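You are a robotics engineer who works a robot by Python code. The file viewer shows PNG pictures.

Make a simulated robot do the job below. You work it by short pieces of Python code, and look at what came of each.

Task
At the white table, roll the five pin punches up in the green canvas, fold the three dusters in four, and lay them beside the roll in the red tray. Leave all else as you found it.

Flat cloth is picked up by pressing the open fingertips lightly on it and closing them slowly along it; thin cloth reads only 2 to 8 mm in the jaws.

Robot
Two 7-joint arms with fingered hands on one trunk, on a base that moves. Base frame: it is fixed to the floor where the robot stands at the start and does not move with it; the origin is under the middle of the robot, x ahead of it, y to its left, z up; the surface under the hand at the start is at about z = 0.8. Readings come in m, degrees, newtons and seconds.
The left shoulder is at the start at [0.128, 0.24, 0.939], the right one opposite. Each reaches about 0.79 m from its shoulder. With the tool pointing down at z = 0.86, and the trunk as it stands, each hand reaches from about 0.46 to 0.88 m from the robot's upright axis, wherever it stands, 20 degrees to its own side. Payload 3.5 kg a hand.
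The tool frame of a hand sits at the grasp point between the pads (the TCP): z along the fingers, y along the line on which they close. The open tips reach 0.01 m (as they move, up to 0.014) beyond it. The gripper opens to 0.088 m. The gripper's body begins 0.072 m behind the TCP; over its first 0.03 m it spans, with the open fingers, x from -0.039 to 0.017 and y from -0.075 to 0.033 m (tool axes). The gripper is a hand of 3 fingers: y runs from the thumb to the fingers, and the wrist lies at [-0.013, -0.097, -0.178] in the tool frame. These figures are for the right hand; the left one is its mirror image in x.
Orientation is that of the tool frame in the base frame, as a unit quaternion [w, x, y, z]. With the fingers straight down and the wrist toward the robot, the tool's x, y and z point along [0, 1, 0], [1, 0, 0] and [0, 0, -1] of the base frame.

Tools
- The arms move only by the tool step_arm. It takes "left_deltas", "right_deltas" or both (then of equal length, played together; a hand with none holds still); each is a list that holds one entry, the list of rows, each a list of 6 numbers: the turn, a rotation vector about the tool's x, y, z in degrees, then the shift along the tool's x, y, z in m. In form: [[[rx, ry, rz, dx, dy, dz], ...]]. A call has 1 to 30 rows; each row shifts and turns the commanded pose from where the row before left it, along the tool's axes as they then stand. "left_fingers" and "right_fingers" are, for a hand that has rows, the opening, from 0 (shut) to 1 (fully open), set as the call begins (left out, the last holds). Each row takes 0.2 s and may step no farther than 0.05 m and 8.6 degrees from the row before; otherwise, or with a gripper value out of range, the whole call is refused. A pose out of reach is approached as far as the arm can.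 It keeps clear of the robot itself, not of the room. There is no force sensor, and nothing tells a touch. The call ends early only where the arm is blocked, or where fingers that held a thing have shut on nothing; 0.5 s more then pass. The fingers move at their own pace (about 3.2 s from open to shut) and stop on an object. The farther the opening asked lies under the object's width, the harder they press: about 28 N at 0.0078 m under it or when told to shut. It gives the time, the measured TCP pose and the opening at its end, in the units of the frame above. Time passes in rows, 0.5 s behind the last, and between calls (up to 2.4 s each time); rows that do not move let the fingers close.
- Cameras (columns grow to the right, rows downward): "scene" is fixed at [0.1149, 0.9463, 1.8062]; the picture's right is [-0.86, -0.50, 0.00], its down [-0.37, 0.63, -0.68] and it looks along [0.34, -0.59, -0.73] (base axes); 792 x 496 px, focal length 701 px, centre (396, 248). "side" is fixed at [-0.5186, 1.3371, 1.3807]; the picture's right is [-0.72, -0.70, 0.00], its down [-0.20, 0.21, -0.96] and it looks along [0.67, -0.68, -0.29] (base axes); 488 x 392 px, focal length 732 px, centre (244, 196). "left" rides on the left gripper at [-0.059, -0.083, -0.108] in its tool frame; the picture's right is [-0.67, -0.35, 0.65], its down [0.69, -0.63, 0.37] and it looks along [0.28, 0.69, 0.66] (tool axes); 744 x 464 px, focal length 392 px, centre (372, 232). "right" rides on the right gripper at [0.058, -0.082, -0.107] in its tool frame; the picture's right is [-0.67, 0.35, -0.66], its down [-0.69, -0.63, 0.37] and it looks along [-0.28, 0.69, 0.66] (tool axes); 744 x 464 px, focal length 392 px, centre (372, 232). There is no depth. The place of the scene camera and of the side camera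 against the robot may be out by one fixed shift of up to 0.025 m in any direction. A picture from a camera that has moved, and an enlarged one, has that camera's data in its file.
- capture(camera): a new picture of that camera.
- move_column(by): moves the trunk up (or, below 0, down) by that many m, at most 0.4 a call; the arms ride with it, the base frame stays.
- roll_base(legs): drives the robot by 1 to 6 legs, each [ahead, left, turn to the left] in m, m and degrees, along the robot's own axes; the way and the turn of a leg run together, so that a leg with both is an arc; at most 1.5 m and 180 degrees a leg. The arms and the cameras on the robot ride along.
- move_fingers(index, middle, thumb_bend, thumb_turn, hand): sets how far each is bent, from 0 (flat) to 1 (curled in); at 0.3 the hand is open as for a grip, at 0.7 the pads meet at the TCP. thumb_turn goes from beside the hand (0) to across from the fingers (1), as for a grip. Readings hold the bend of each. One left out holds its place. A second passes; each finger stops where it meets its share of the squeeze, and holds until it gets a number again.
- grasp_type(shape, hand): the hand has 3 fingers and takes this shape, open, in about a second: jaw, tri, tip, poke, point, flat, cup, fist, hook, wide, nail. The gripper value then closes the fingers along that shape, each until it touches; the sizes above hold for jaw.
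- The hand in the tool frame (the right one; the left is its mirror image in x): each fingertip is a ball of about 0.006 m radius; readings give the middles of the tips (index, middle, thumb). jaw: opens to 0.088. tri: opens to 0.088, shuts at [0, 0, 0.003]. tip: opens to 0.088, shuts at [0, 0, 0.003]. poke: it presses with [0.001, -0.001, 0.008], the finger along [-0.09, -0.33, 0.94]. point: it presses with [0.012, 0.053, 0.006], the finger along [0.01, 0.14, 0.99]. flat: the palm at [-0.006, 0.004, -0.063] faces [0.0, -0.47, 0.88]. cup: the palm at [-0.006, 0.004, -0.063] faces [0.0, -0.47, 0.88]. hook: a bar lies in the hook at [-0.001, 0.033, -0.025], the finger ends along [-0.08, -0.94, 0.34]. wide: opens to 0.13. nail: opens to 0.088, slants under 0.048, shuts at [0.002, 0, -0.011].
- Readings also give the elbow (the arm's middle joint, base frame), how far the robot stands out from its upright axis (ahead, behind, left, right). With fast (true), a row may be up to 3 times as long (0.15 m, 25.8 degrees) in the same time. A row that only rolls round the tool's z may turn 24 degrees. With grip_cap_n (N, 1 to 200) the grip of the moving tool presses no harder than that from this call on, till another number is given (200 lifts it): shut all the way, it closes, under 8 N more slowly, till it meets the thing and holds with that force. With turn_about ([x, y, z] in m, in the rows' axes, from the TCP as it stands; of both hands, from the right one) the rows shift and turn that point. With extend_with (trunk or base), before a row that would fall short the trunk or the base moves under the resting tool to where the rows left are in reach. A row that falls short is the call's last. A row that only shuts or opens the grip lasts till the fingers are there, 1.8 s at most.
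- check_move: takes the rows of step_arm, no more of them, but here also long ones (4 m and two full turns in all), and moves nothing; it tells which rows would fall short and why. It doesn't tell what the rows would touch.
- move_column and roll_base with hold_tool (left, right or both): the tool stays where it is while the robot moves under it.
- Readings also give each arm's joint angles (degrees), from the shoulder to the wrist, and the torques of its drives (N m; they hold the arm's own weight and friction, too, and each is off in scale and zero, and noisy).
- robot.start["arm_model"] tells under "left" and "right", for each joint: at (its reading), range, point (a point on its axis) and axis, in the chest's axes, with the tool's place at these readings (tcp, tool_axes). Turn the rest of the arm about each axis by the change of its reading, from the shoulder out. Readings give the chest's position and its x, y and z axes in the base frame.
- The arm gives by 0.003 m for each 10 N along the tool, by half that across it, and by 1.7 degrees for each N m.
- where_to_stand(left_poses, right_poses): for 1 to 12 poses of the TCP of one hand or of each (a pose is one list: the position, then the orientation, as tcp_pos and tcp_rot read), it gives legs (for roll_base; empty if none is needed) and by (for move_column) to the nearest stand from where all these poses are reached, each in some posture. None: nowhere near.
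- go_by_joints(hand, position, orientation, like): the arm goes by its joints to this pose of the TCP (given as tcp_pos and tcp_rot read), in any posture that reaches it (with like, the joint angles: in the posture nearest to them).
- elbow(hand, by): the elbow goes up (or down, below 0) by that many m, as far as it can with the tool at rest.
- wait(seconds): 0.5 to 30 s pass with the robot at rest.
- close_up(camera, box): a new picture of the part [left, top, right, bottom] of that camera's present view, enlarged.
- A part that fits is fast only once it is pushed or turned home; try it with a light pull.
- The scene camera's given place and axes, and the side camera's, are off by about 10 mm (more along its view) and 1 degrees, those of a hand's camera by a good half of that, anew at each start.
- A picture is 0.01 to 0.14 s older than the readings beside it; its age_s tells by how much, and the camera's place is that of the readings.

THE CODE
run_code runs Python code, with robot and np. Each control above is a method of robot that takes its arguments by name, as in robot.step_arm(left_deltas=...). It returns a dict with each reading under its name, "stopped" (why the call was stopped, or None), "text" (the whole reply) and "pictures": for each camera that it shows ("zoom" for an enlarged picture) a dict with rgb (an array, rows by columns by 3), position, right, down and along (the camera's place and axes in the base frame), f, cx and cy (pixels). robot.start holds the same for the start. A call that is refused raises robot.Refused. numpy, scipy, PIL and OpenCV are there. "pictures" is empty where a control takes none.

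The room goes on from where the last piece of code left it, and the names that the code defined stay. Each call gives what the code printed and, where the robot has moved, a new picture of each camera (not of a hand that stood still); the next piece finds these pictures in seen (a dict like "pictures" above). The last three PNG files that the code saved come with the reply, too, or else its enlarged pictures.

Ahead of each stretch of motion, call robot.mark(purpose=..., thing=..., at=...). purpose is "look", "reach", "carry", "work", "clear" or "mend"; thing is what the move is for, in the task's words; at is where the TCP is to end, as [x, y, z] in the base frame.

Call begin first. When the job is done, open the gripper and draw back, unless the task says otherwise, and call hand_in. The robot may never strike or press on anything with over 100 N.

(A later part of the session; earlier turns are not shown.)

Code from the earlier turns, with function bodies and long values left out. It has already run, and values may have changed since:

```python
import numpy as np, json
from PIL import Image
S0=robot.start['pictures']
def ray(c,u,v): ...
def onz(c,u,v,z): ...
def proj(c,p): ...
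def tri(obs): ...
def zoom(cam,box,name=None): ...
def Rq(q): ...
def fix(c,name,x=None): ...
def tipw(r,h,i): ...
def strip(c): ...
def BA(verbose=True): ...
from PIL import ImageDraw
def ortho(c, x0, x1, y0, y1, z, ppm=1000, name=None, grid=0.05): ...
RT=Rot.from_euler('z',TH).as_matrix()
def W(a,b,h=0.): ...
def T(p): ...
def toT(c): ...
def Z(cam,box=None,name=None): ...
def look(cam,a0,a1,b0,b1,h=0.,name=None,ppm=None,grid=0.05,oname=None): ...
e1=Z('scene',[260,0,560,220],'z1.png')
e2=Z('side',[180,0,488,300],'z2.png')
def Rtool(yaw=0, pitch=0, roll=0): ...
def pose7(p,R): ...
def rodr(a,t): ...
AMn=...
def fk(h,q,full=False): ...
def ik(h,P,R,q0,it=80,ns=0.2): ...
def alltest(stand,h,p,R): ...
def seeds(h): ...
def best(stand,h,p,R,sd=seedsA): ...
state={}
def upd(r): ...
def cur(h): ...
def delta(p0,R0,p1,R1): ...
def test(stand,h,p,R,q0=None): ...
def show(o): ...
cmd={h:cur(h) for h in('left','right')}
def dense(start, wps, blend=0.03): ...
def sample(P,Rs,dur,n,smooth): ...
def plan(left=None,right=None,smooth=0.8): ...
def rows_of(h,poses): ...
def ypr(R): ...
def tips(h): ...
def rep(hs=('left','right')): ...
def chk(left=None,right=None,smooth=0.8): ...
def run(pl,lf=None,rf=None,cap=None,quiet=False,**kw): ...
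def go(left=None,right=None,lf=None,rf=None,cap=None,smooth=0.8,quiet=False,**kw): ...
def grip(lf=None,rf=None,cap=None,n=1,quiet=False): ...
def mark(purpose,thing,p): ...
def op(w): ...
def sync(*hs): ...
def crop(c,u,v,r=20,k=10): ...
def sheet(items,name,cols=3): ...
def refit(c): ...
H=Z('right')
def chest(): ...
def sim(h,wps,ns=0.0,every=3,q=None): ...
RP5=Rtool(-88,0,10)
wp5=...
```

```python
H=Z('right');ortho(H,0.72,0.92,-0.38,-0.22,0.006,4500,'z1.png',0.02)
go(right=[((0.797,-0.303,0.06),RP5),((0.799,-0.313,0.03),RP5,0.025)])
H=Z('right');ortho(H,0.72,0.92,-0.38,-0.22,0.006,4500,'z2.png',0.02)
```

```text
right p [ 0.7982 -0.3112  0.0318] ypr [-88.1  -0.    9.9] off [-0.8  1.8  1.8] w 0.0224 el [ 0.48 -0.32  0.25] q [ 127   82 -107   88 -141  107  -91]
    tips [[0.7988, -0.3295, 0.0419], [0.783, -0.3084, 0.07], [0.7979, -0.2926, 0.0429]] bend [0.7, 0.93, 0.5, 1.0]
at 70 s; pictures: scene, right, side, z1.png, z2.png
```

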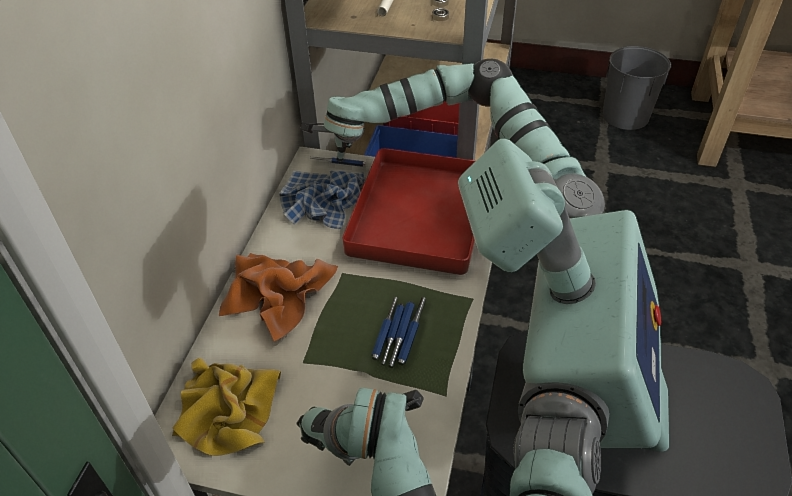

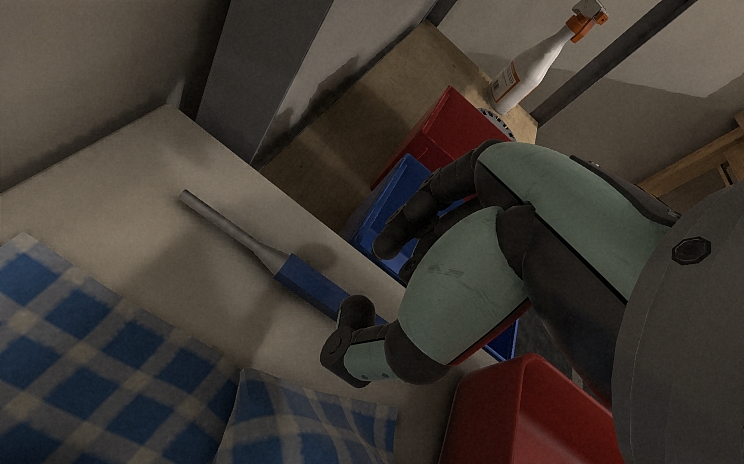

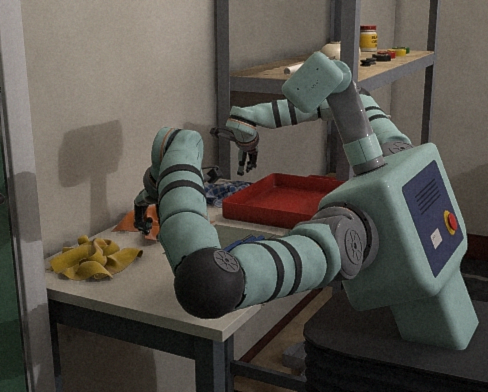

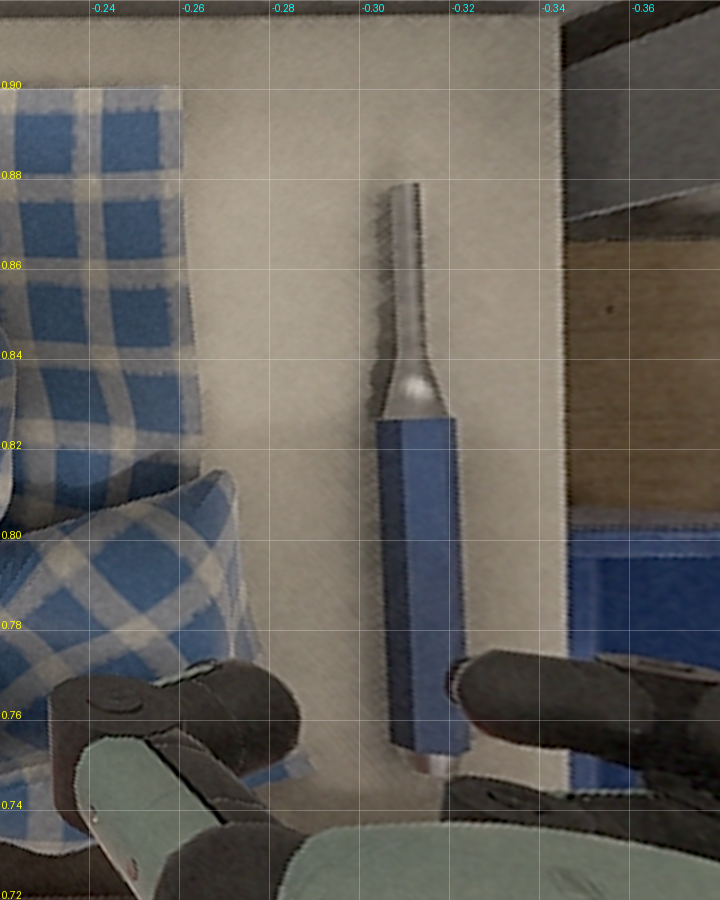

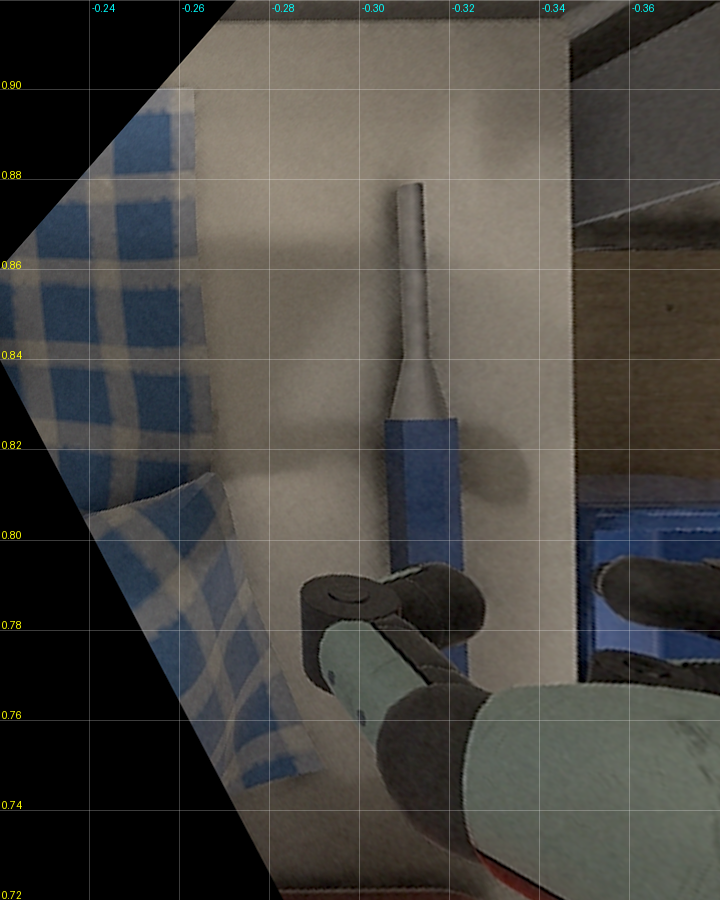

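```python
ea=Z('scene',[430,30,560,130],'z1.png');eb=Z('side',[300,60,400,150],'z2.png')
print(state['right_joint torques'],T(state['right_elbow']),state['chest position'])
el=T(state['right_elbow']);print(proj(ea,el),proj(eb,el))
E1=refit(e1);E2=refit(e2)
print(tri([(E1,516,100),(E2,294,110)]))
for u,v in[(516,100),(563,104),(520,0),(572,0)]:
    o,d=ray(E1,u,v);print(o+d*(-0.385-o[1])/d[1])
```

```text
[11.16, 1.67, 5.6, -1.78, -0.35, -0.37, 0.19] [ 0.4844 -0.3219  0.254 ] [0.1961, 0.1972, 0.9543]
[383.6259 261.7069] [271.3191 191.0037]
(array([ 0.556 , -0.3885,  0.2902]), array([0.0001, 0.0001]))
[ 0.5556 -0.385   0.2921]
[ 0.5141 -0.385   0.2936]
[ 0.5576 -0.385   0.3845]
[ 0.5142 -0.385   0.3893]
at 70 s; pictures: z1.png, z2.png
```

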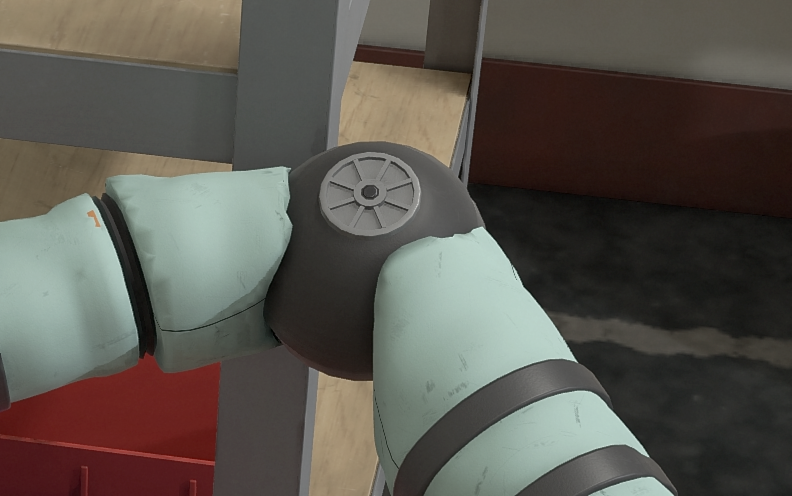

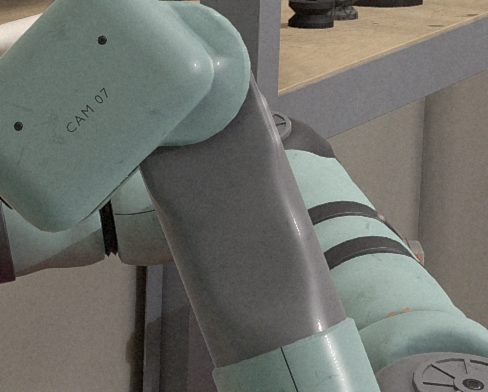

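```python
R0c=toT(fix(S0['right'],'right'))
I=Image.fromarray((255*(R0c['rgb']/255.)**0.6).astype('u1')).resize((1488,928),Image.LANCZOS);D=ImageDraw.Draw(I)
for b,col in((-0.36,(255,0,0)),(-0.385,(0,255,0))):
    for u,v in[(516,100),(563,104),(162,63)]:
        o,d=ray(E1,u,v);p=o+d*(b-o[1])/d[1]
        pts=[tuple(2*proj(R0c,[p[0],p[1],h])) for h in np.linspace(-0.1,p[2],12)]
        D.line(pts,fill=col,width=1)
I.save('z1.png')
```

```text
at 70 s; pictures: z1.png
```

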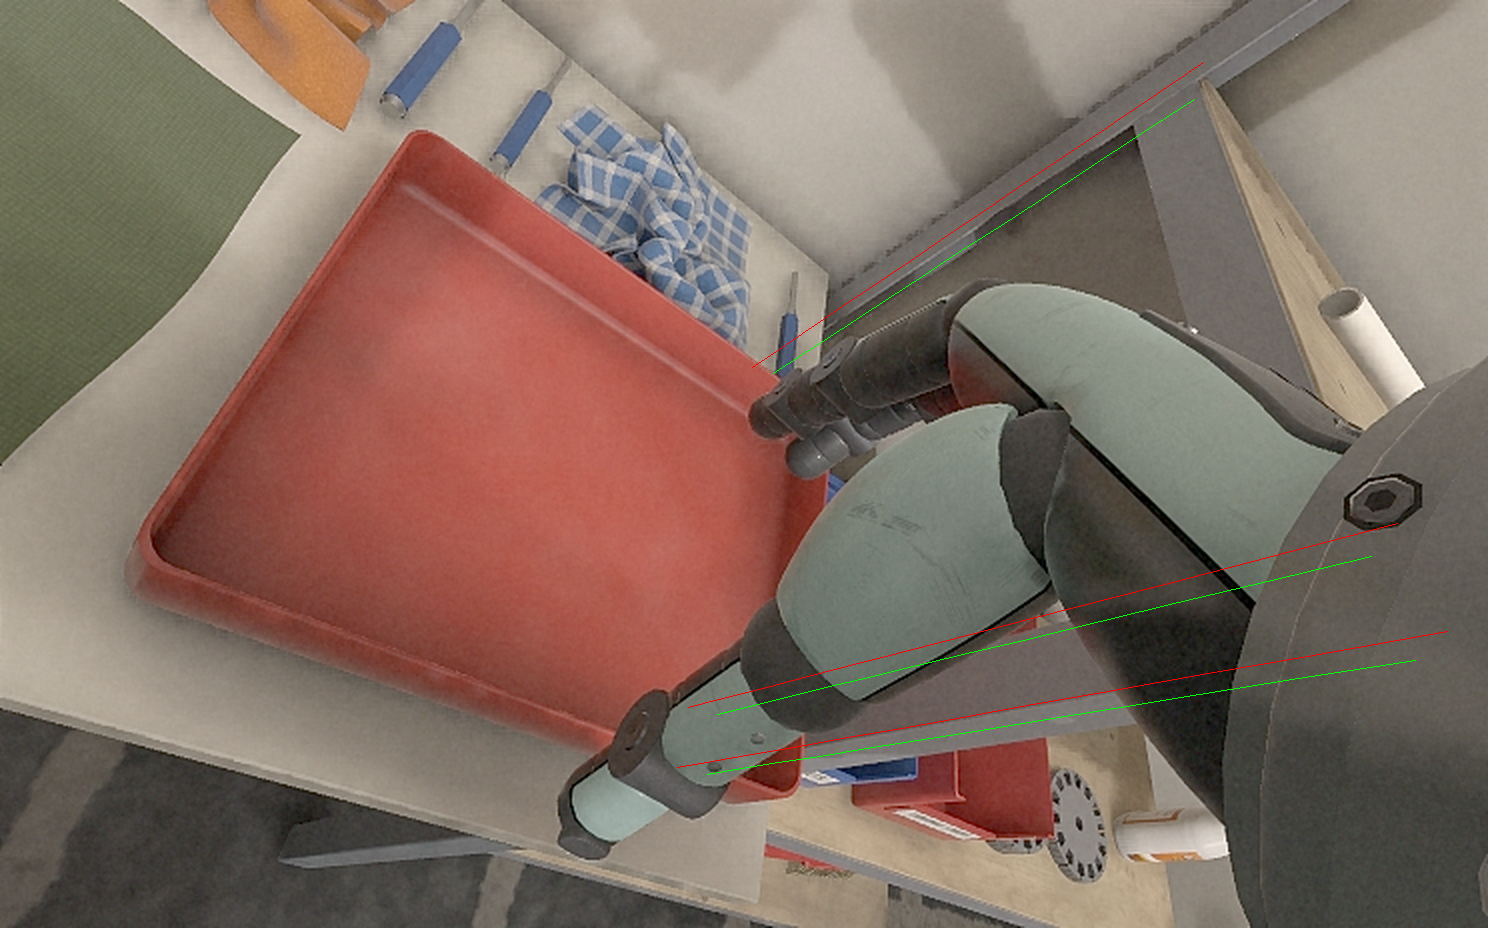

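```python
r=upd(robot.elbow(hand='right',by=0.05));print(r['stopped']);rep(['right']);print(state['right_joint torques'],state['chest position'])
```

```text
None
right p [ 0.799  -0.3131  0.0309] ypr [-88.1  -0.    9.9] off [-0.  -0.1  0.9] w 0.0224 el [ 0.49 -0.29  0.3 ] q [ 146   76 -136   87 -123   91  -82]
    tips [[0.7996, -0.3314, 0.041], [0.7838, -0.3103, 0.0691], [0.7987, -0.2945, 0.042]] bend [0.7, 0.93, 0.5, 1.0]
[12.74, -1.4, 4.89, -2.76, -0.35, -0.19, 0.13] [0.1984, 0.1956, 0.9534]
at 71 s; pictures: scene, side
```

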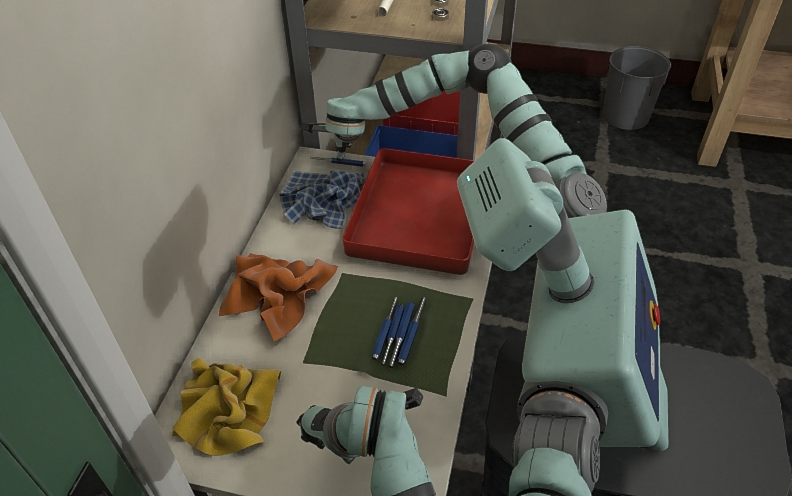

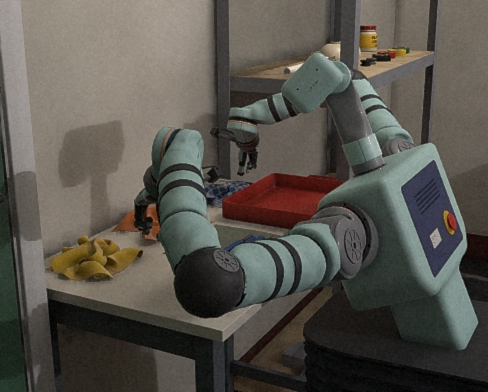

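```python
RP5=Rtool(-87.7,0,10)
go(right=[((0.797,-0.315,0.012),RP5,0.02),((0.797,-0.315,-0.0066),RP5,0.01)],smooth=0.6)
grip(rf=0.0,cap=6)
if state['right_gripper_width']>0.008 and tips('right')[[0,2],2].max()<0.0075:
    mark('carry','pin punch',(0.567,0.11,0.018))
    go(right=[((0.797,-0.312,0.035),RP5,0.008)],smooth=0.6)
print(state['right_fingertips'])
```

```text
right p [ 0.7963 -0.3151 -0.0046] ypr [-87.6  -0.1   9.9] off [-0.7 -0.1  2. ] w 0.0224 el [ 0.49 -0.31  0.27] q [ 136   78 -126   89 -130   92  -80]
    tips [[0.7977, -0.3327, 0.0052], [0.7811, -0.3124, 0.0336], [0.7959, -0.2978, 0.0071]] bend [0.7, 0.93, 0.5, 1.0]
right p [ 0.7961 -0.3154 -0.0053] ypr [-87.6  -0.1   9.8] off [-0.9 -0.4  1.3] w 0.0099 el [ 0.49 -0.31  0.27] q [ 136   78 -126   89 -130   92  -80]
    tips [[0.7972, -0.3229, 0.0059], [0.7802, -0.3129, 0.0373], [0.7958, -0.3022, 0.0062]] bend [0.74, 0.97, 0.5, 1.0]
right p [ 0.7963 -0.312   0.0351] ypr [-87.6  -0.1   9.8] off [-0.7 -0.   0.1] w 0.0072 el [ 0.48 -0.31  0.29] q [ 141   79 -127   88 -129   97  -85]
    tips [[0.7982, -0.3199, 0.0459], [0.7809, -0.3097, 0.0823], [0.7959, -0.2988, 0.0466]] bend [0.74, 1.0, 0.5, 1.0]
[[0.0034, 0.0079, -0.0104], [-0.007, -0.0031, -0.0491], [0.0022, -0.0133, -0.0113]]
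at 76 s; pictures: scene, right, side
```

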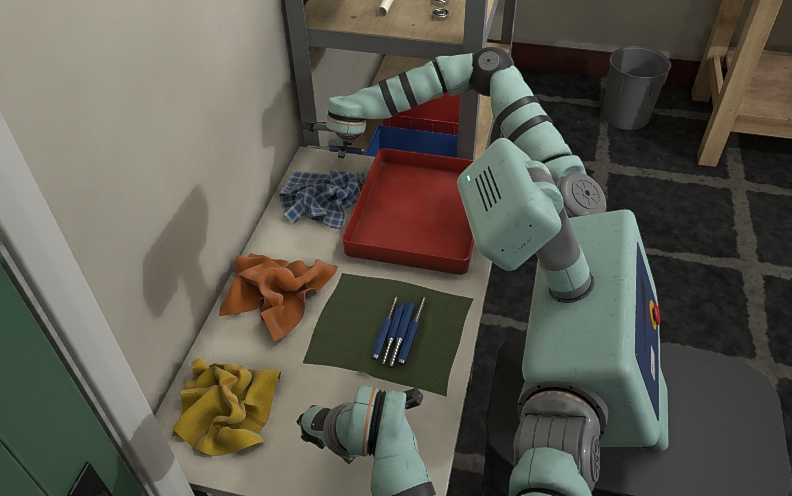

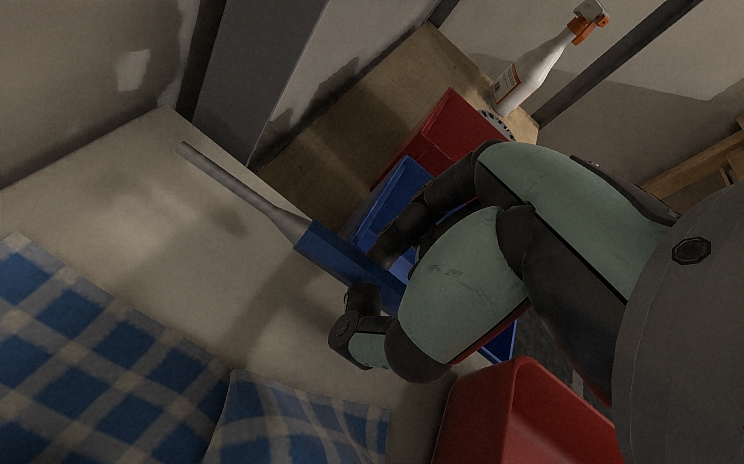

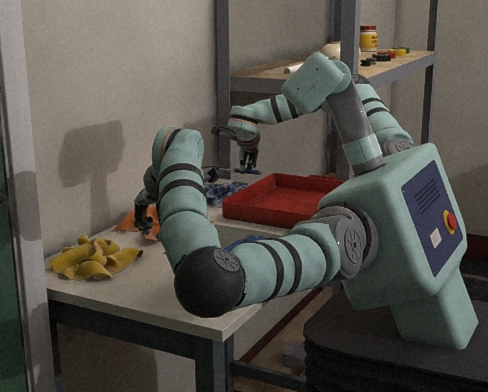

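```python
wp=[((0.797,-0.28,0.07),RP5,0.02),((0.78,-0.10,0.078),Rtool(-72,0,10),0.032),((0.62,0.085,0.065),Rtool(-14,0,10),0.028),((0.57,0.114,0.036),Rtool(-2,0,10),0.018)]
sim('right',wp,every=4)
go(right=wp,smooth=1.0)
print(state['right_fingertips'])
H=Z('right');ortho(H,0.48,0.64,0.0,0.24,0.046,4000,'z2.png',0.02)
look('scene',0.50,0.62,0.02,0.22,0.046,'z3.png',oname='z1.png',ppm=4000,grid=0.02)
```

```text
0 [ 0.8  -0.31  0.04] err 0.000 m 20 [ 141   78 -127   87 -129   97  -85] el [ 0.49 -0.3   0.29] wr [ 0.75 -0.21  0.21]
4 [ 0.79 -0.22  0.07] err 0.000 m 22 [ 147   72 -125   94 -128  104  -84] el [ 0.5  -0.28  0.31] wr [ 0.74 -0.13  0.25]
8 [ 0.77 -0.1   0.08] err 0.000 m 22 [ 148   62 -118  101 -126  105  -79] el [ 0.52 -0.23  0.33] wr [ 0.7  -0.02  0.25]
12 [ 0.7  -0.01  0.07] err 0.000 m 19 [ 151   63 -112  122 -128   98  -77] el [ 0.51 -0.23  0.34] wr [0.6  0.02 0.24]
16 [0.63 0.07 0.07] err 0.000 m 10 [ 151   58 -103  134 -128   90  -77] el [ 0.52 -0.2   0.35] wr [0.53 0.06 0.24]
20 [0.57 0.11 0.04] err 0.000 m 3 [ 149   52 -100  141 -132   86  -73] el [ 0.53 -0.17  0.34] wr [0.48 0.07 0.21]
21 [0.57 0.11 0.04] err 0.000 m 2 [ 148   51 -100  142 -133   86  -72] el [ 0.54 -0.17  0.34] wr [0.47 0.07 0.21]
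right p [0.5697 0.1138 0.0376] ypr [-2.1 -0.2  9.9] off [-0.3 -0.2  1.6] w 0.0072 el [ 0.53 -0.17  0.35] q [ 150   52  -99  143 -132   86  -72]
    tips [[0.5776, 0.1151, 0.0484], [0.5661, 0.0986, 0.0848], [0.5564, 0.1145, 0.0491]] bend [0.74, 1.0, 0.5, 1.0]
[[0.0034, 0.0079, -0.0104], [-0.007, -0.0031, -0.0491], [0.0022, -0.0133, -0.0113]]
at 81 s; pictures: scene, right, side, z2.png, z3.png, z1.png
```

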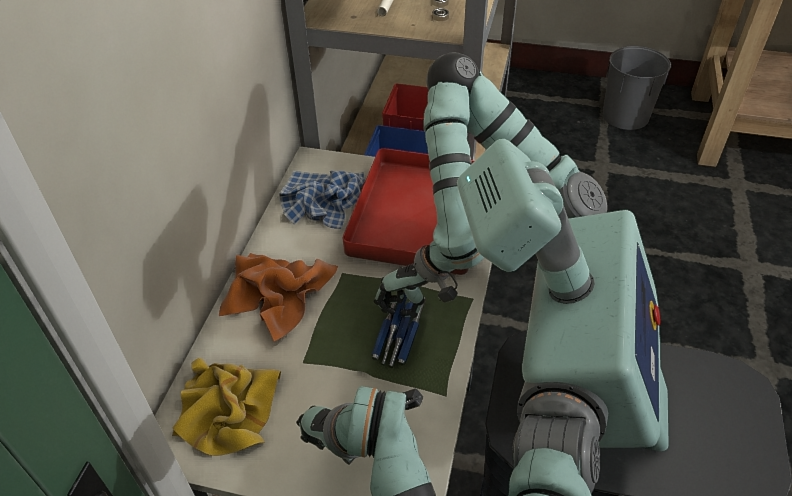

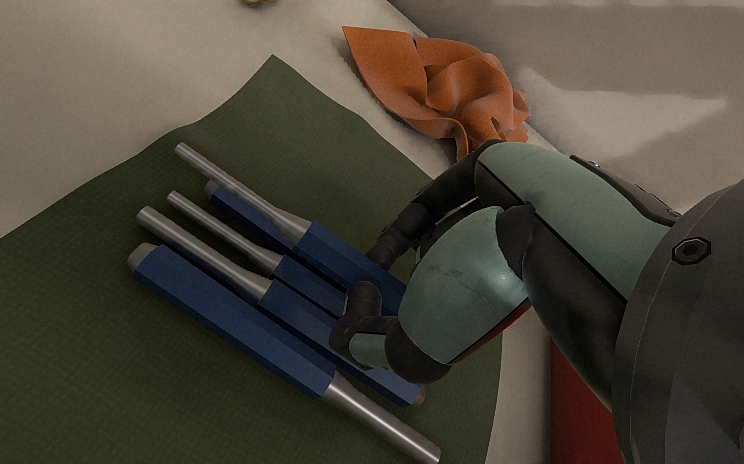

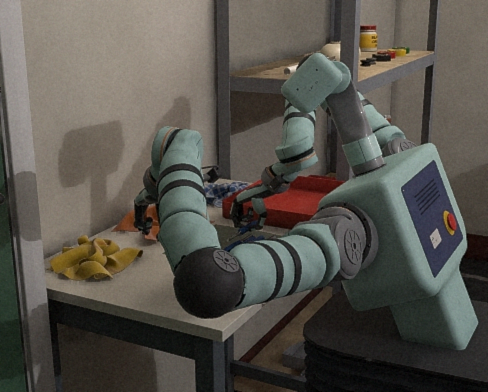

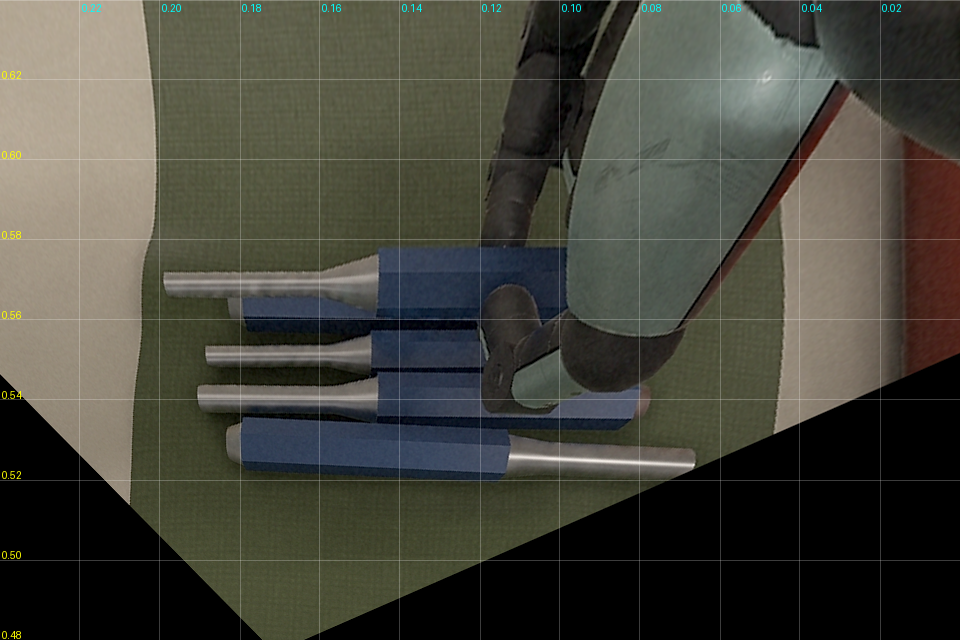

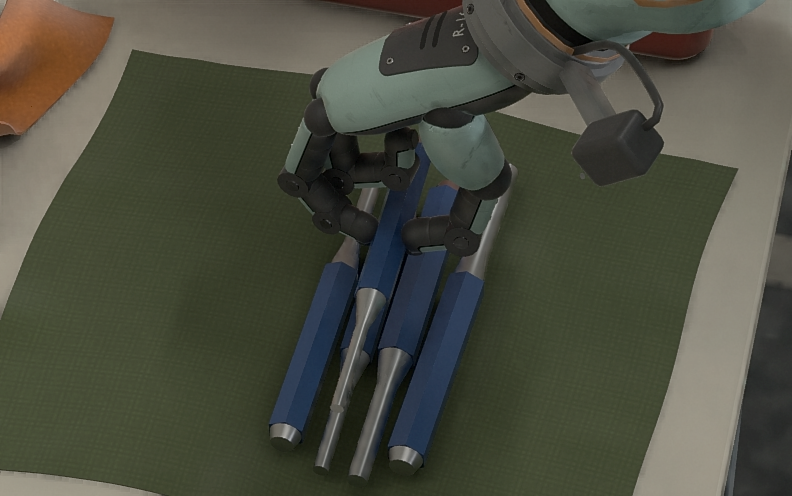

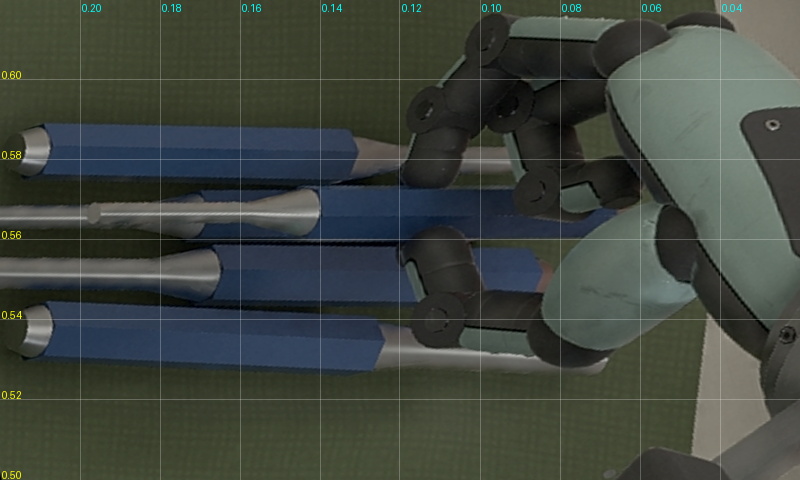

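```python
go(right=[((0.5685,0.113,0.013),Rtool(-2,0,10),0.008)],smooth=0.6)
mark('clear','pin punch',(0.56,0.06,0.07))
grip(rf=op(0.024),quiet=True)
go(right=[((0.57,0.11,0.04),Rtool(-2,0,10),0.02),((0.58,0.065,0.07),Rtool(8,0,5),0.03)])
look('scene',0.43,0.73,-0.02,0.26,0.0,'z3.png',oname='z1.png',ppm=3000,grid=0.02)
```

```text
right p [0.5685 0.1132 0.0146] ypr [-2.1 -0.2  9.9] off [-0.   0.2  1.6] w 0.0072 el [ 0.54 -0.16  0.34] q [ 147   50 -102  144 -137   86  -68]
    tips [[0.5764, 0.1145, 0.0254], [0.5649, 0.098, 0.0618], [0.5552, 0.1139, 0.0261]] bend [0.74, 1.0, 0.5, 1.0]
right p [0.581  0.0652 0.0712] ypr [ 8.1 -0.4  5.2] off [1.  0.2 1.2] w 0.0236 el [ 0.47 -0.23  0.38] q [ 164   66 -113  144 -119   68  -91]
    tips [[0.5992, 0.0678, 0.081], [0.5799, 0.0551, 0.1104], [0.5623, 0.0633, 0.0827]] bend [0.7, 0.93, 0.5, 1.0]
at 86 s; pictures: scene, right, side, z3.png, z1.png
```

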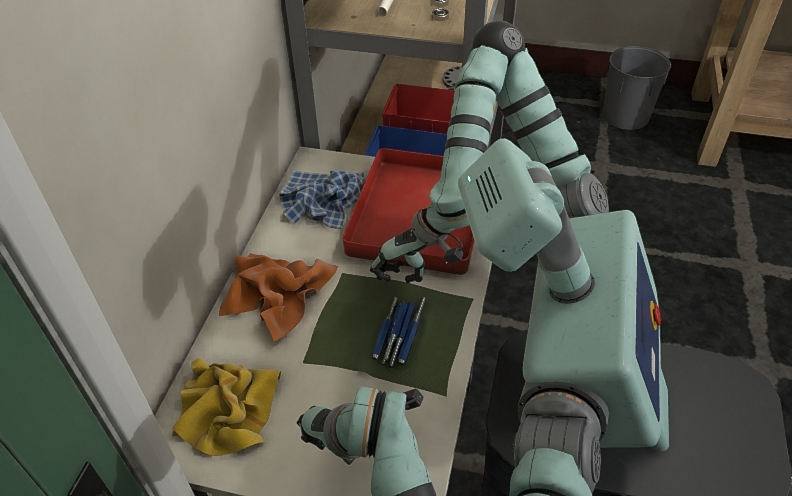

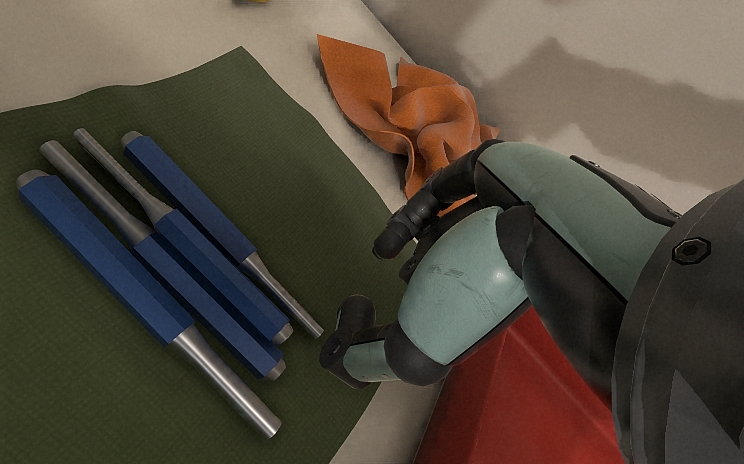

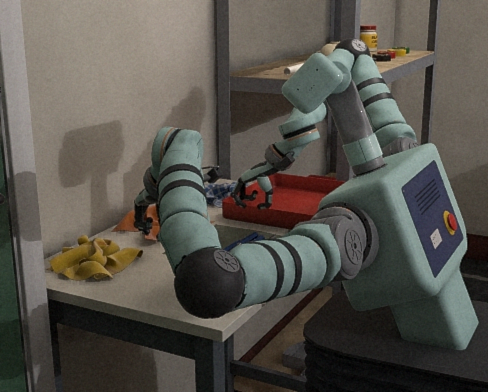

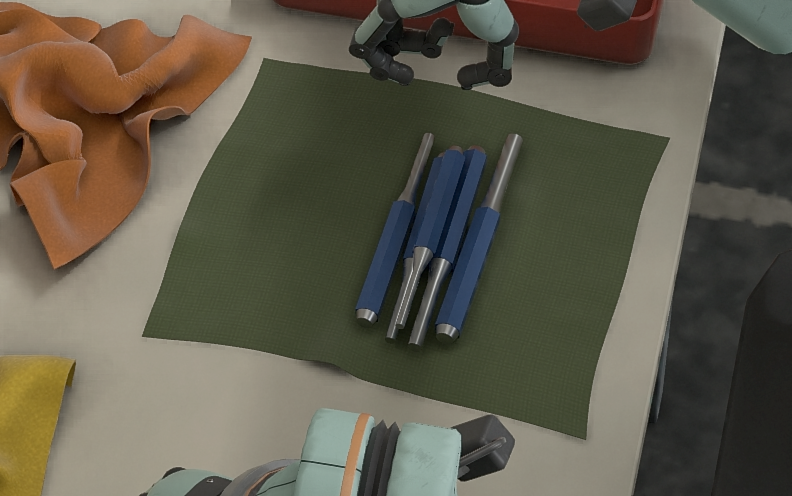

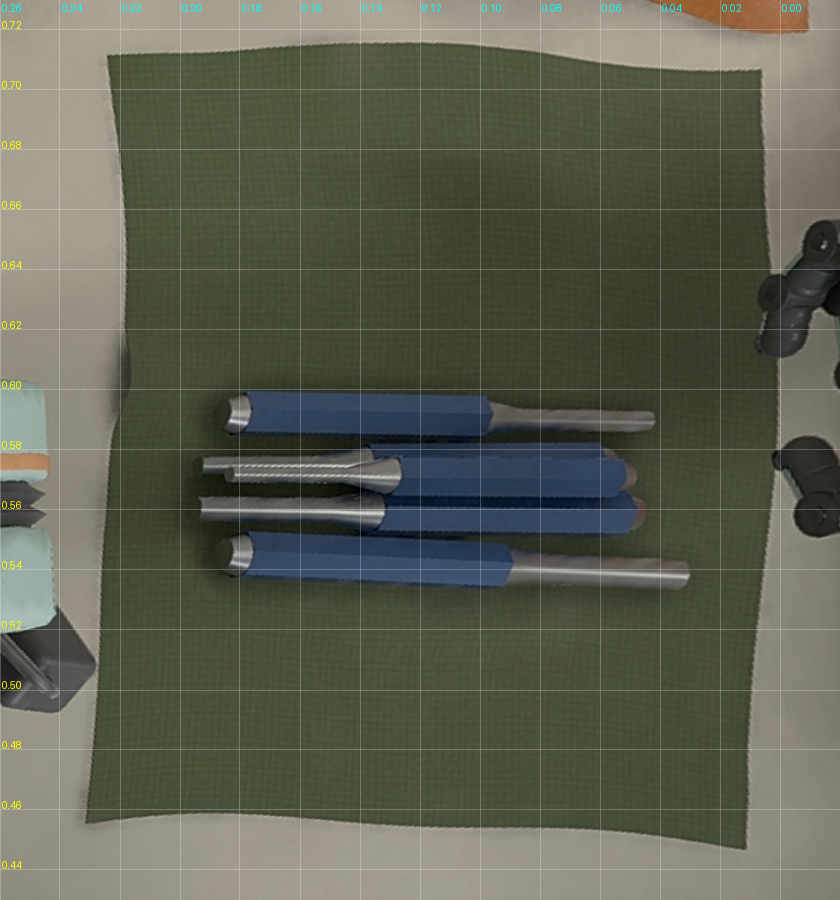

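```python
mark('reach','green canvas',(0.475,0.12,0.01))
r=upd(robot.move_column(by=0.16,hold_tool='both'));print(r['stopped'],r['trunk travel left (down, up)'],r['chest position'],r['chest axes'])
rep();sync('left','right')
RL=Rtool(-18,1);RR=Rtool(18,1)
wl=[((0.5,0.22,0.06),RL),((0.476,0.188,0.008),RL,0.02)];wr=[((0.49,0.05,0.06),RR),((0.472,0.048,0.008),RR,0.02)]
sim('left',wl);sim('right',wr);chk(left=wl,right=wr)
```

```text
None [-0.215, 0.239] [0.1241, 0.1752, 1.1364] [[0.949, 0.2736, -0.1565], [-0.2771, 0.9608, -0.001], [0.1501, 0.0443, 0.9877]]
left p [0.5892 0.4269 0.1183] ypr [-18.8   0.1  -0.1] off [ 0.6  0.6 -1.5] w 0.0255 el [0.32 0.6  0.48] q [-39 131  26 125  61 -24  74]
    tips [[0.6067, 0.4193, 0.1282], [0.5885, 0.4346, 0.1573], [0.57, 0.4323, 0.129]] bend [0.7, 0.93, 0.5, 1.0]
right p [0.5803 0.0649 0.0705] ypr [ 8.  -0.3  5.1] off [ 0.3 -0.1  0.5] w 0.0236 el [ 0.5  -0.17  0.46] q [ 118   43 -125  128 -161   62  -66]
    tips [[0.5986, 0.0674, 0.0803], [0.5792, 0.0548, 0.1097], [0.5617, 0.063, 0.082]] bend [0.7, 0.93, 0.5, 1.0]
0 [0.58 0.42 0.12] err 0.000 m 15 [-43 132  30 125  58 -26  79] el [0.33 0.6  0.48] wr [0.5  0.46 0.29]
3 [0.54 0.32 0.09] err 0.000 m 3 [-60 144  49 136  44 -49 115] el [0.39 0.56 0.46] wr [0.45 0.36 0.26]
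6 [0.5  0.22 0.06] err 0.085 m 0 [-66 147  57 142  43 -55 123] el [0.4  0.55 0.45] wr [0.42 0.33 0.27]
9 [0.48 0.19 0.01] err 0.144 m 0 [-66 147  52 144  35 -51 127] el [0.4  0.56 0.44] wr [0.41 0.34 0.25]
10 [0.48 0.19 0.01] err 0.150 m 0 [-66 147  52 144  34 -51 127] el [0.4  0.56 0.44] wr [0.4  0.34 0.25]
0 [0.57 0.06 0.07] err 0.000 m 1 [ 118   43 -125  130 -163   63  -66] el [ 0.5  -0.17  0.46] wr [0.48 0.02 0.25]
3 [0.49 0.05 0.05] err 0.058 m 0 [ 128   32 -135  140 -164   66  -57] el [ 0.49 -0.1   0.5 ] wr [0.42 0.02 0.25]
6 [0.47 0.05 0.01] err 0.068 m 0 [ 131   12 -140  136 -164   64  -38] el [ 0.48 -0.    0.48] wr [0.4  0.04 0.21]
11 rows: left hand would fall short: row 5, 6, 7, 8, 9, 10, 11 (row 5: joint 1, 2 at its end (1 is at the shoulder); short by 0.015 m and 0.0 degrees; another posture of the arm reaches the last pose; with extend_with the robot looks for a place from which the rows are in reach)
right hand would fall short: row 2, 3, 4, 5, 6, 7, 8, 9, 10, 11 (row 2: joint 5 at its end (1 is at the shoulder); short by 0.005 m and 1.0 degrees; another posture of the arm reaches the last pose; with extend_with the robot looks for a place from which the rows are in reach)
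left fingertips at the last pose, as now bent (base frame): [[0.423, 0.311, 0.819], [0.401, 0.321, 0.849], [0.384, 0.313, 0.819]]
right fingertips at the last pose, as now bent (base frame): [[0.453, 0.189, 0.818], [0.44, 0.17, 0.848], [0.423, 0.169, 0.819]]
at 89 s; pictures: scene, side
```

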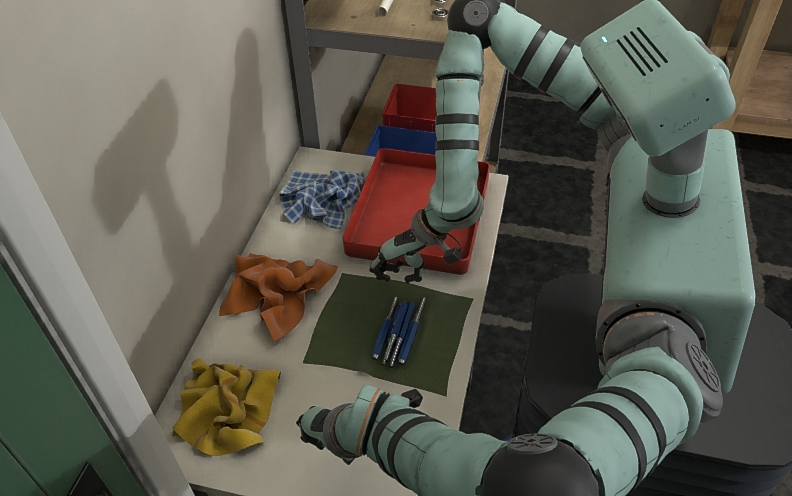

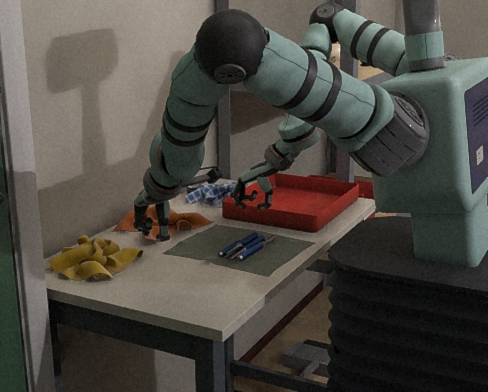

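```python
def ikT(h,p,R,q0,**k):
    cp,C=chest();q,err,m,pts=ik(h,C.T@(np.array(p)-cp),C.T@R,q0,**k);return q,err,m,C@pts[3]+cp
def family(h,p,R,n=40,seed=0):
    rng=np.random.default_rng(seed);out=[];rg=AMn[h]['rg']
    for i in range(n):
        q0=rng.uniform(rg[:,0]*0.8,rg[:,1]*0.8);q0[3]=110
        q,err,m,el=ikT(h,p,R,q0,ns=0.02,it=50)
        if err<0.001 and not any(np.abs(q-o[0]).max()<14 for o in out): out.append((q,m,el))
    return sorted(out,key=lambda o:(np.sign(o[0][5]),o[2][2]))
for h,p,R in(('left',(0.476,0.188,0.008),RL),('right',(0.472,0.048,0.008),RR)):
    print(h)
    for q,m,el in family(h,p,R,120): print('  m %.0f'%m,np.round(q).astype(int),np.round(el,2))
```

```text
left
  m 8 [   2    3  -36  136   24 -112   50] [0.19 0.37 0.03]
  m 7 [   9   13  -41  137   30 -116   65] [0.23 0.42 0.03]
  m 6 [ -12  -17  -30  136   11 -102   21] [0.13 0.27 0.06]
  m 6 [  30   32  -58  138   43 -118   97] [0.34 0.5  0.09]
  m 6 [  45   40  -71  138   47 -115  112] [0.4  0.51 0.14]
  m 6 [  69   43  -93  138   50 -107  132] [0.47 0.5  0.23]
  m 6 [  84   40 -107  138   50 -100  144] [0.51 0.47 0.29]
  m 4 [ 129    5 -143  136   38  -73 -165] [0.48 0.23 0.46]
  m 8 [ -4  -5 -33 136 129 108 149] [0.16 0.33 0.03]
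  m 6 [  31   33  -59  138  144  117 -161] [0.34 0.5  0.09]
  m 6 [  54   42  -79  138  156  112 -133] [0.43 0.51 0.18]
right
  m 4 [   3   12  -35  140   30 -113   55] [ 0.2  -0.15  0.03]
  m 5 [  -4    1  -30  139   24 -109   40] [ 0.16 -0.1   0.03]
  m 5 [ -13  -16  -25  139   16 -103   18] [ 0.12 -0.01  0.05]
  m 3 [  15   28  -45  141   38 -114   77] [ 0.26 -0.22  0.06]
  m 3 [  26   37  -54  141   42 -113   92] [ 0.32 -0.26  0.09]
  m 2 [  44   46  -71  142   45 -110  110] [ 0.39 -0.28  0.16]
  m 2 [  66   49  -92  142   46 -104  128] [ 0.46 -0.27  0.24]
  m 2 [  82   47 -108  142   45  -99  141] [ 0.49 -0.24  0.29]
  m 1 [ 126    9 -146  140   35  -78 -165] [0.49 0.   0.45]
  m 4 [  0   8 -33 140 136 112 158] [ 0.18 -0.14  0.03]
  m 5 [ -8  -7 -28 139 133 107 142] [ 0.14 -0.06  0.04]
  m 3 [  27   38  -55  141  148  113 -161] [ 0.32 -0.26  0.1 ]
  m 2 [  51   48  -78  142  157  108 -133] [ 0.41 -0.28  0.18]
at 89 s; pictures: none, as the robot has not moved
```

```python
SHIFT=np.zeros(3)
def chest(): return T(state['chest position'])+SHIFT,RT.T@np.array(state['chest axes']).T
def bestbr(h,p,R,br):
    sd={'A':[[118,43,-125,128,-150,62,-66],[90,60,-80,120,-150,80,-110],[130,20,-120,120,-140,80,-60]],'B':[[44,46,-60,125,50,-105,100],[70,45,-70,110,60,-95,100],[20,60,-20,120,60,-90,60]]}[br]
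    o=[]
    for s in sd:
        q,err,m,el=ikT(h,p,R,s)
        if err<0.002 and el[2]>0.1 and (q[5]>0)==(br=='A'): o.append((m,q,el))
    return max(o,key=lambda x:x[0]) if o else None
SHIFT=np.array([-0.07,0,0])
for n,p,R in[('edge',(0.472,0.048,.008),Rtool(18)),('over',(0.6,0.05,.03),Rtool(18,-35)),('rollA',(0.57,0.1,.02),Rtool(0,35)),('rollB',(0.68,0.1,.02),Rtool(0,-40)),('near',(0.48,0.1,.01),Rtool(45)),('near90',(0.48,0.1,.01),Rtool(90)),('hi',(0.55,0.1,.28),Rtool(30)),('hi90',(0.55,0.1,.28),Rtool(80)),('far',(0.72,0.1,.01),Rtool(30)),('far2',(0.8,0.05,.01),Rtool(20,25)),('blue',(0.77,-0.13,.01),Rtool(0,15)),('tray',(0.6,-0.28,.03),Rtool(0)),('tray90',(0.6,-0.08,.03),Rtool(90)),('tray-90',(0.6,-0.28,.03),Rtool(-90)),('trayn',(0.52,-0.15,.02),Rtool(0))]:
    print(n,show(bestbr('right',p,R,'A')),show(bestbr('right',p,R,'B')))
SHIFT=np.zeros(3)
```

```text
edge None (14, [43, 44, -59, 130, 50, -100, 94], [0.32, -0.27, 0.15])
over (10, [99, 34, -104, 73, -97, 71, -162], [0.45, -0.15, 0.36]) (56, [79, 33, -70, 73, 106, -98, 67], [0.44, -0.17, 0.27])
rollA None None
rollB None None
near (0, [75, 49, -89, 123, -164, 62, -133], [0.41, -0.25, 0.28]) (22, [39, 34, -48, 122, 57, -90, 53], [0.31, -0.23, 0.12])
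near90 None (35, [48, 39, -49, 109, 93, -78, -5], [0.35, -0.24, 0.16])
hi (28, [129, 58, -99, 116, -109, 60, -135], [0.38, -0.22, 0.52]) (29, [93, 51, -54, 115, 103, -100, 85], [0.43, -0.23, 0.38])
hi90 None (40, [82, 44, -39, 100, 124, -98, 21], [0.43, -0.22, 0.32])
far (24, [97, 28, -112, 62, -103, 27, -148], [0.46, -0.12, 0.34]) (51, [75, 28, -69, 62, 72, -54, 40], [0.44, -0.15, 0.24])
far2 (0, [62, 24, -48, 55, -164, 29, -152], [0.41, -0.16, 0.18]) (52, [70, 29, -70, 55, 25, -24, 67], [0.42, -0.17, 0.22])
blue (5, [77, 52, -90, 71, -159, 36, -108], [0.41, -0.26, 0.29]) (68, [64, 49, -65, 70, 41, -43, 72], [0.39, -0.27, 0.24])
tray (30, [74, 88, -95, 101, -134, 31, -130], [0.28, -0.38, 0.37]) (45, [21, 63, -12, 99, 70, -70, 43], [0.23, -0.37, 0.2])
tray90 None (45, [48, 46, -29, 80, 119, -98, -35], [0.35, -0.28, 0.18])
tray-90 (31, [95, 64, -116, 88, -133, 92, -68], [0.39, -0.29, 0.38]) (3, [83, 67, -97, 89, 98, -104, 169], [0.37, -0.31, 0.35])
trayn None (18, [17, 57, -20, 126, 56, -89, 73], [0.21, -0.35, 0.16])
at 89 s; pictures: none, as the robot has not moved
```

```python
SHIFT=np.array([-0.06,0,0])
def jpath(h,q1,n=10):
    q0=np.array(state[h+'_joint angles']);cp,C=chest()
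    for s in np.linspace(0,1,n+1):
        P,R,pts,ax=fk(h,q0+(np.array(q1)-q0)*s,True)
        sg=1 if h=='right' else -1
        print('%.1f'%s,'tcp',np.round(C@P+cp,2),'cam',np.round(C@(P+R@[0.065*sg,-0.095,-0.12])+cp,2),'wr',np.round(C@pts[5]+cp,2),'el',np.round(C@pts[3]+cp,2))
pR=(0.49,0.048,0.10);pL=(0.495,0.21,0.08)
qR,e,m,el=ikT('right',pR,RR,[60,48,-60,128,60,-100,95],ns=0.0);print(qR,e,m,el);jpath('right',qR)
qL,e,m,el=ikT('left',pL,RL,[60,45,-60,128,60,-100,95],ns=0.0);print(qL,e,m,el);jpath('left',qL)
SHIFT=np.zeros(3)
```

```text
[  60.0957   50.3291  -58.0165  137.0802   70.4474 -108.7568  106.3111] 6.497835691959587e-11 6.919757150432503 [ 0.3853 -0.2784  0.2308]
0.0 tcp [0.52 0.06 0.07] cam [0.42 0.1  0.2 ] wr [0.43 0.02 0.25] el [ 0.44 -0.17  0.46]
0.1 tcp [0.43 0.11 0.06] cam [0.41 0.13 0.22] wr [0.42 0.03 0.25] el [ 0.44 -0.18  0.44]
0.2 tcp [0.37 0.17 0.09] cam [0.43 0.13 0.24] wr [0.41 0.04 0.24] el [ 0.45 -0.19  0.41]
0.3 tcp [0.35 0.22 0.15] cam [0.46 0.13 0.24] wr [0.4  0.05 0.25] el [ 0.45 -0.2   0.39]
0.4 tcp [0.37 0.25 0.21] cam [0.47 0.11 0.22] wr [0.4  0.05 0.25] el [ 0.45 -0.21  0.36]
0.5 tcp [0.42 0.25 0.25] cam [0.46 0.09 0.2 ] wr [0.39 0.05 0.25] el [ 0.44 -0.22  0.34]
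0.6 tcp [0.48 0.23 0.25] cam [0.43 0.09 0.18] wr [0.39 0.05 0.26] el [ 0.44 -0.23  0.31]
0.7 tcp [0.52 0.19 0.22] cam [0.4  0.09 0.18] wr [0.39 0.04 0.26] el [ 0.43 -0.24  0.29]
0.8 tcp [0.54 0.14 0.18] cam [0.38 0.09 0.19] wr [0.39 0.03 0.27] el [ 0.42 -0.26  0.27]
0.9 tcp [0.53 0.09 0.13] cam [0.38 0.09 0.21] wr [0.4  0.02 0.27] el [ 0.4  -0.27  0.25]
1.0 tcp [0.49 0.05 0.1 ] cam [0.38 0.08 0.22] wr [0.4  0.01 0.28] el [ 0.39 -0.28  0.23]
[  57.6622   48.2033  -59.3666  134.4398   65.5998 -106.81    104.2928] 2.4051578081539904e-11 9.56020972526062 [0.3826 0.5366 0.2151]
0.0 tcp [0.53 0.43 0.12] cam [0.41 0.4  0.24] wr [0.44 0.47 0.3 ] el [0.26 0.6  0.48]
0.1 tcp [0.53 0.48 0.13] cam [0.42 0.43 0.25] wr [0.42 0.5  0.31] el [0.23 0.63 0.47]
0.2 tcp [0.52 0.51 0.13] cam [0.42 0.45 0.24] wr [0.41 0.52 0.3 ] el [0.2  0.65 0.44]
0.3 tcp [0.51 0.53 0.12] cam [0.42 0.45 0.23] wr [0.41 0.53 0.29] el [0.18 0.66 0.41]
0.4 tcp [0.51 0.52 0.1 ] cam [0.42 0.44 0.22] wr [0.4  0.52 0.27] el [0.18 0.67 0.36]
0.5 tcp [0.51 0.49 0.08] cam [0.43 0.42 0.2 ] wr [0.41 0.5  0.25] el [0.19 0.67 0.32]
0.6 tcp [0.51 0.45 0.06] cam [0.43 0.38 0.19] wr [0.42 0.47 0.24] el [0.21 0.66 0.28]
0.7 tcp [0.52 0.39 0.05] cam [0.43 0.33 0.19] wr [0.43 0.42 0.23] el [0.25 0.65 0.25]
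0.8 tcp [0.51 0.33 0.06] cam [0.43 0.28 0.19] wr [0.43 0.37 0.24] el [0.29 0.62 0.22]
0.9 tcp [0.51 0.27 0.07] cam [0.41 0.23 0.19] wr [0.42 0.31 0.24] el [0.34 0.58 0.21]
1.0 tcp [0.49 0.21 0.08] cam [0.38 0.18 0.2 ] wr [0.4  0.25 0.26] el [0.38 0.54 0.22]
at 89 s; pictures: none, as the robot has not moved
```

```python
def gobj(h,p,R,like):
    P=pose7(p,R);r=upd(robot.go_by_joints(hand=h,position=P[:3],orientation=P[3:],like=[float(x) for x in like]));print(r['stopped']);cmd[h]=(np.array(p,float),R);rep([h])
mark('reach','green canvas',(0.475,0.048,0.008))
r=upd(robot.roll_base(legs=[[-0.06,0,0]]));print(r['stopped'],T(list(r['robot x, y, heading'][:2])+[0]))
upd(robot.grasp_type(shape='jaw',hand='right'))
gobj('right',pR,RR,qR)
mark('reach','green canvas',(0.478,0.188,0.008))
upd(robot.grasp_type(shape='jaw',hand='left'))
gobj('left',pL,RL,qL)
print(state['chest position'])
```

```text
None [ 0.0911  0.1354 -0.8   ]
None
right p [0.4903 0.0476 0.0997] ypr [17.9  1.   0. ] off [ 0.3 -0.4 -0.3] w 0.0825 el [ 0.39 -0.28  0.23] q [  60   51  -58  138   70 -109  107]
    tips [[0.5367, 0.0678, 0.0985], [0.5406, 0.0545, 0.0978], [0.4427, 0.0325, 0.098]] bend [0.3, 0.3, 0.35, 0.97]
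None
left p [0.495  0.2095 0.0801] ypr [-18.1   0.6   0. ] off [ 0.  -0.5  0.1] w 0.0866 el [0.38 0.53 0.21] q [  58   48  -59  135   66 -108  105]
    tips [[0.5401, 0.1898, 0.0787], [0.5456, 0.2028, 0.0776], [0.4469, 0.2259, 0.0783]] bend [0.31, 0.3, 0.33, 0.98]
[0.0669, 0.1577, 1.1364]
at 100 s; pictures: scene, right, left, side
```

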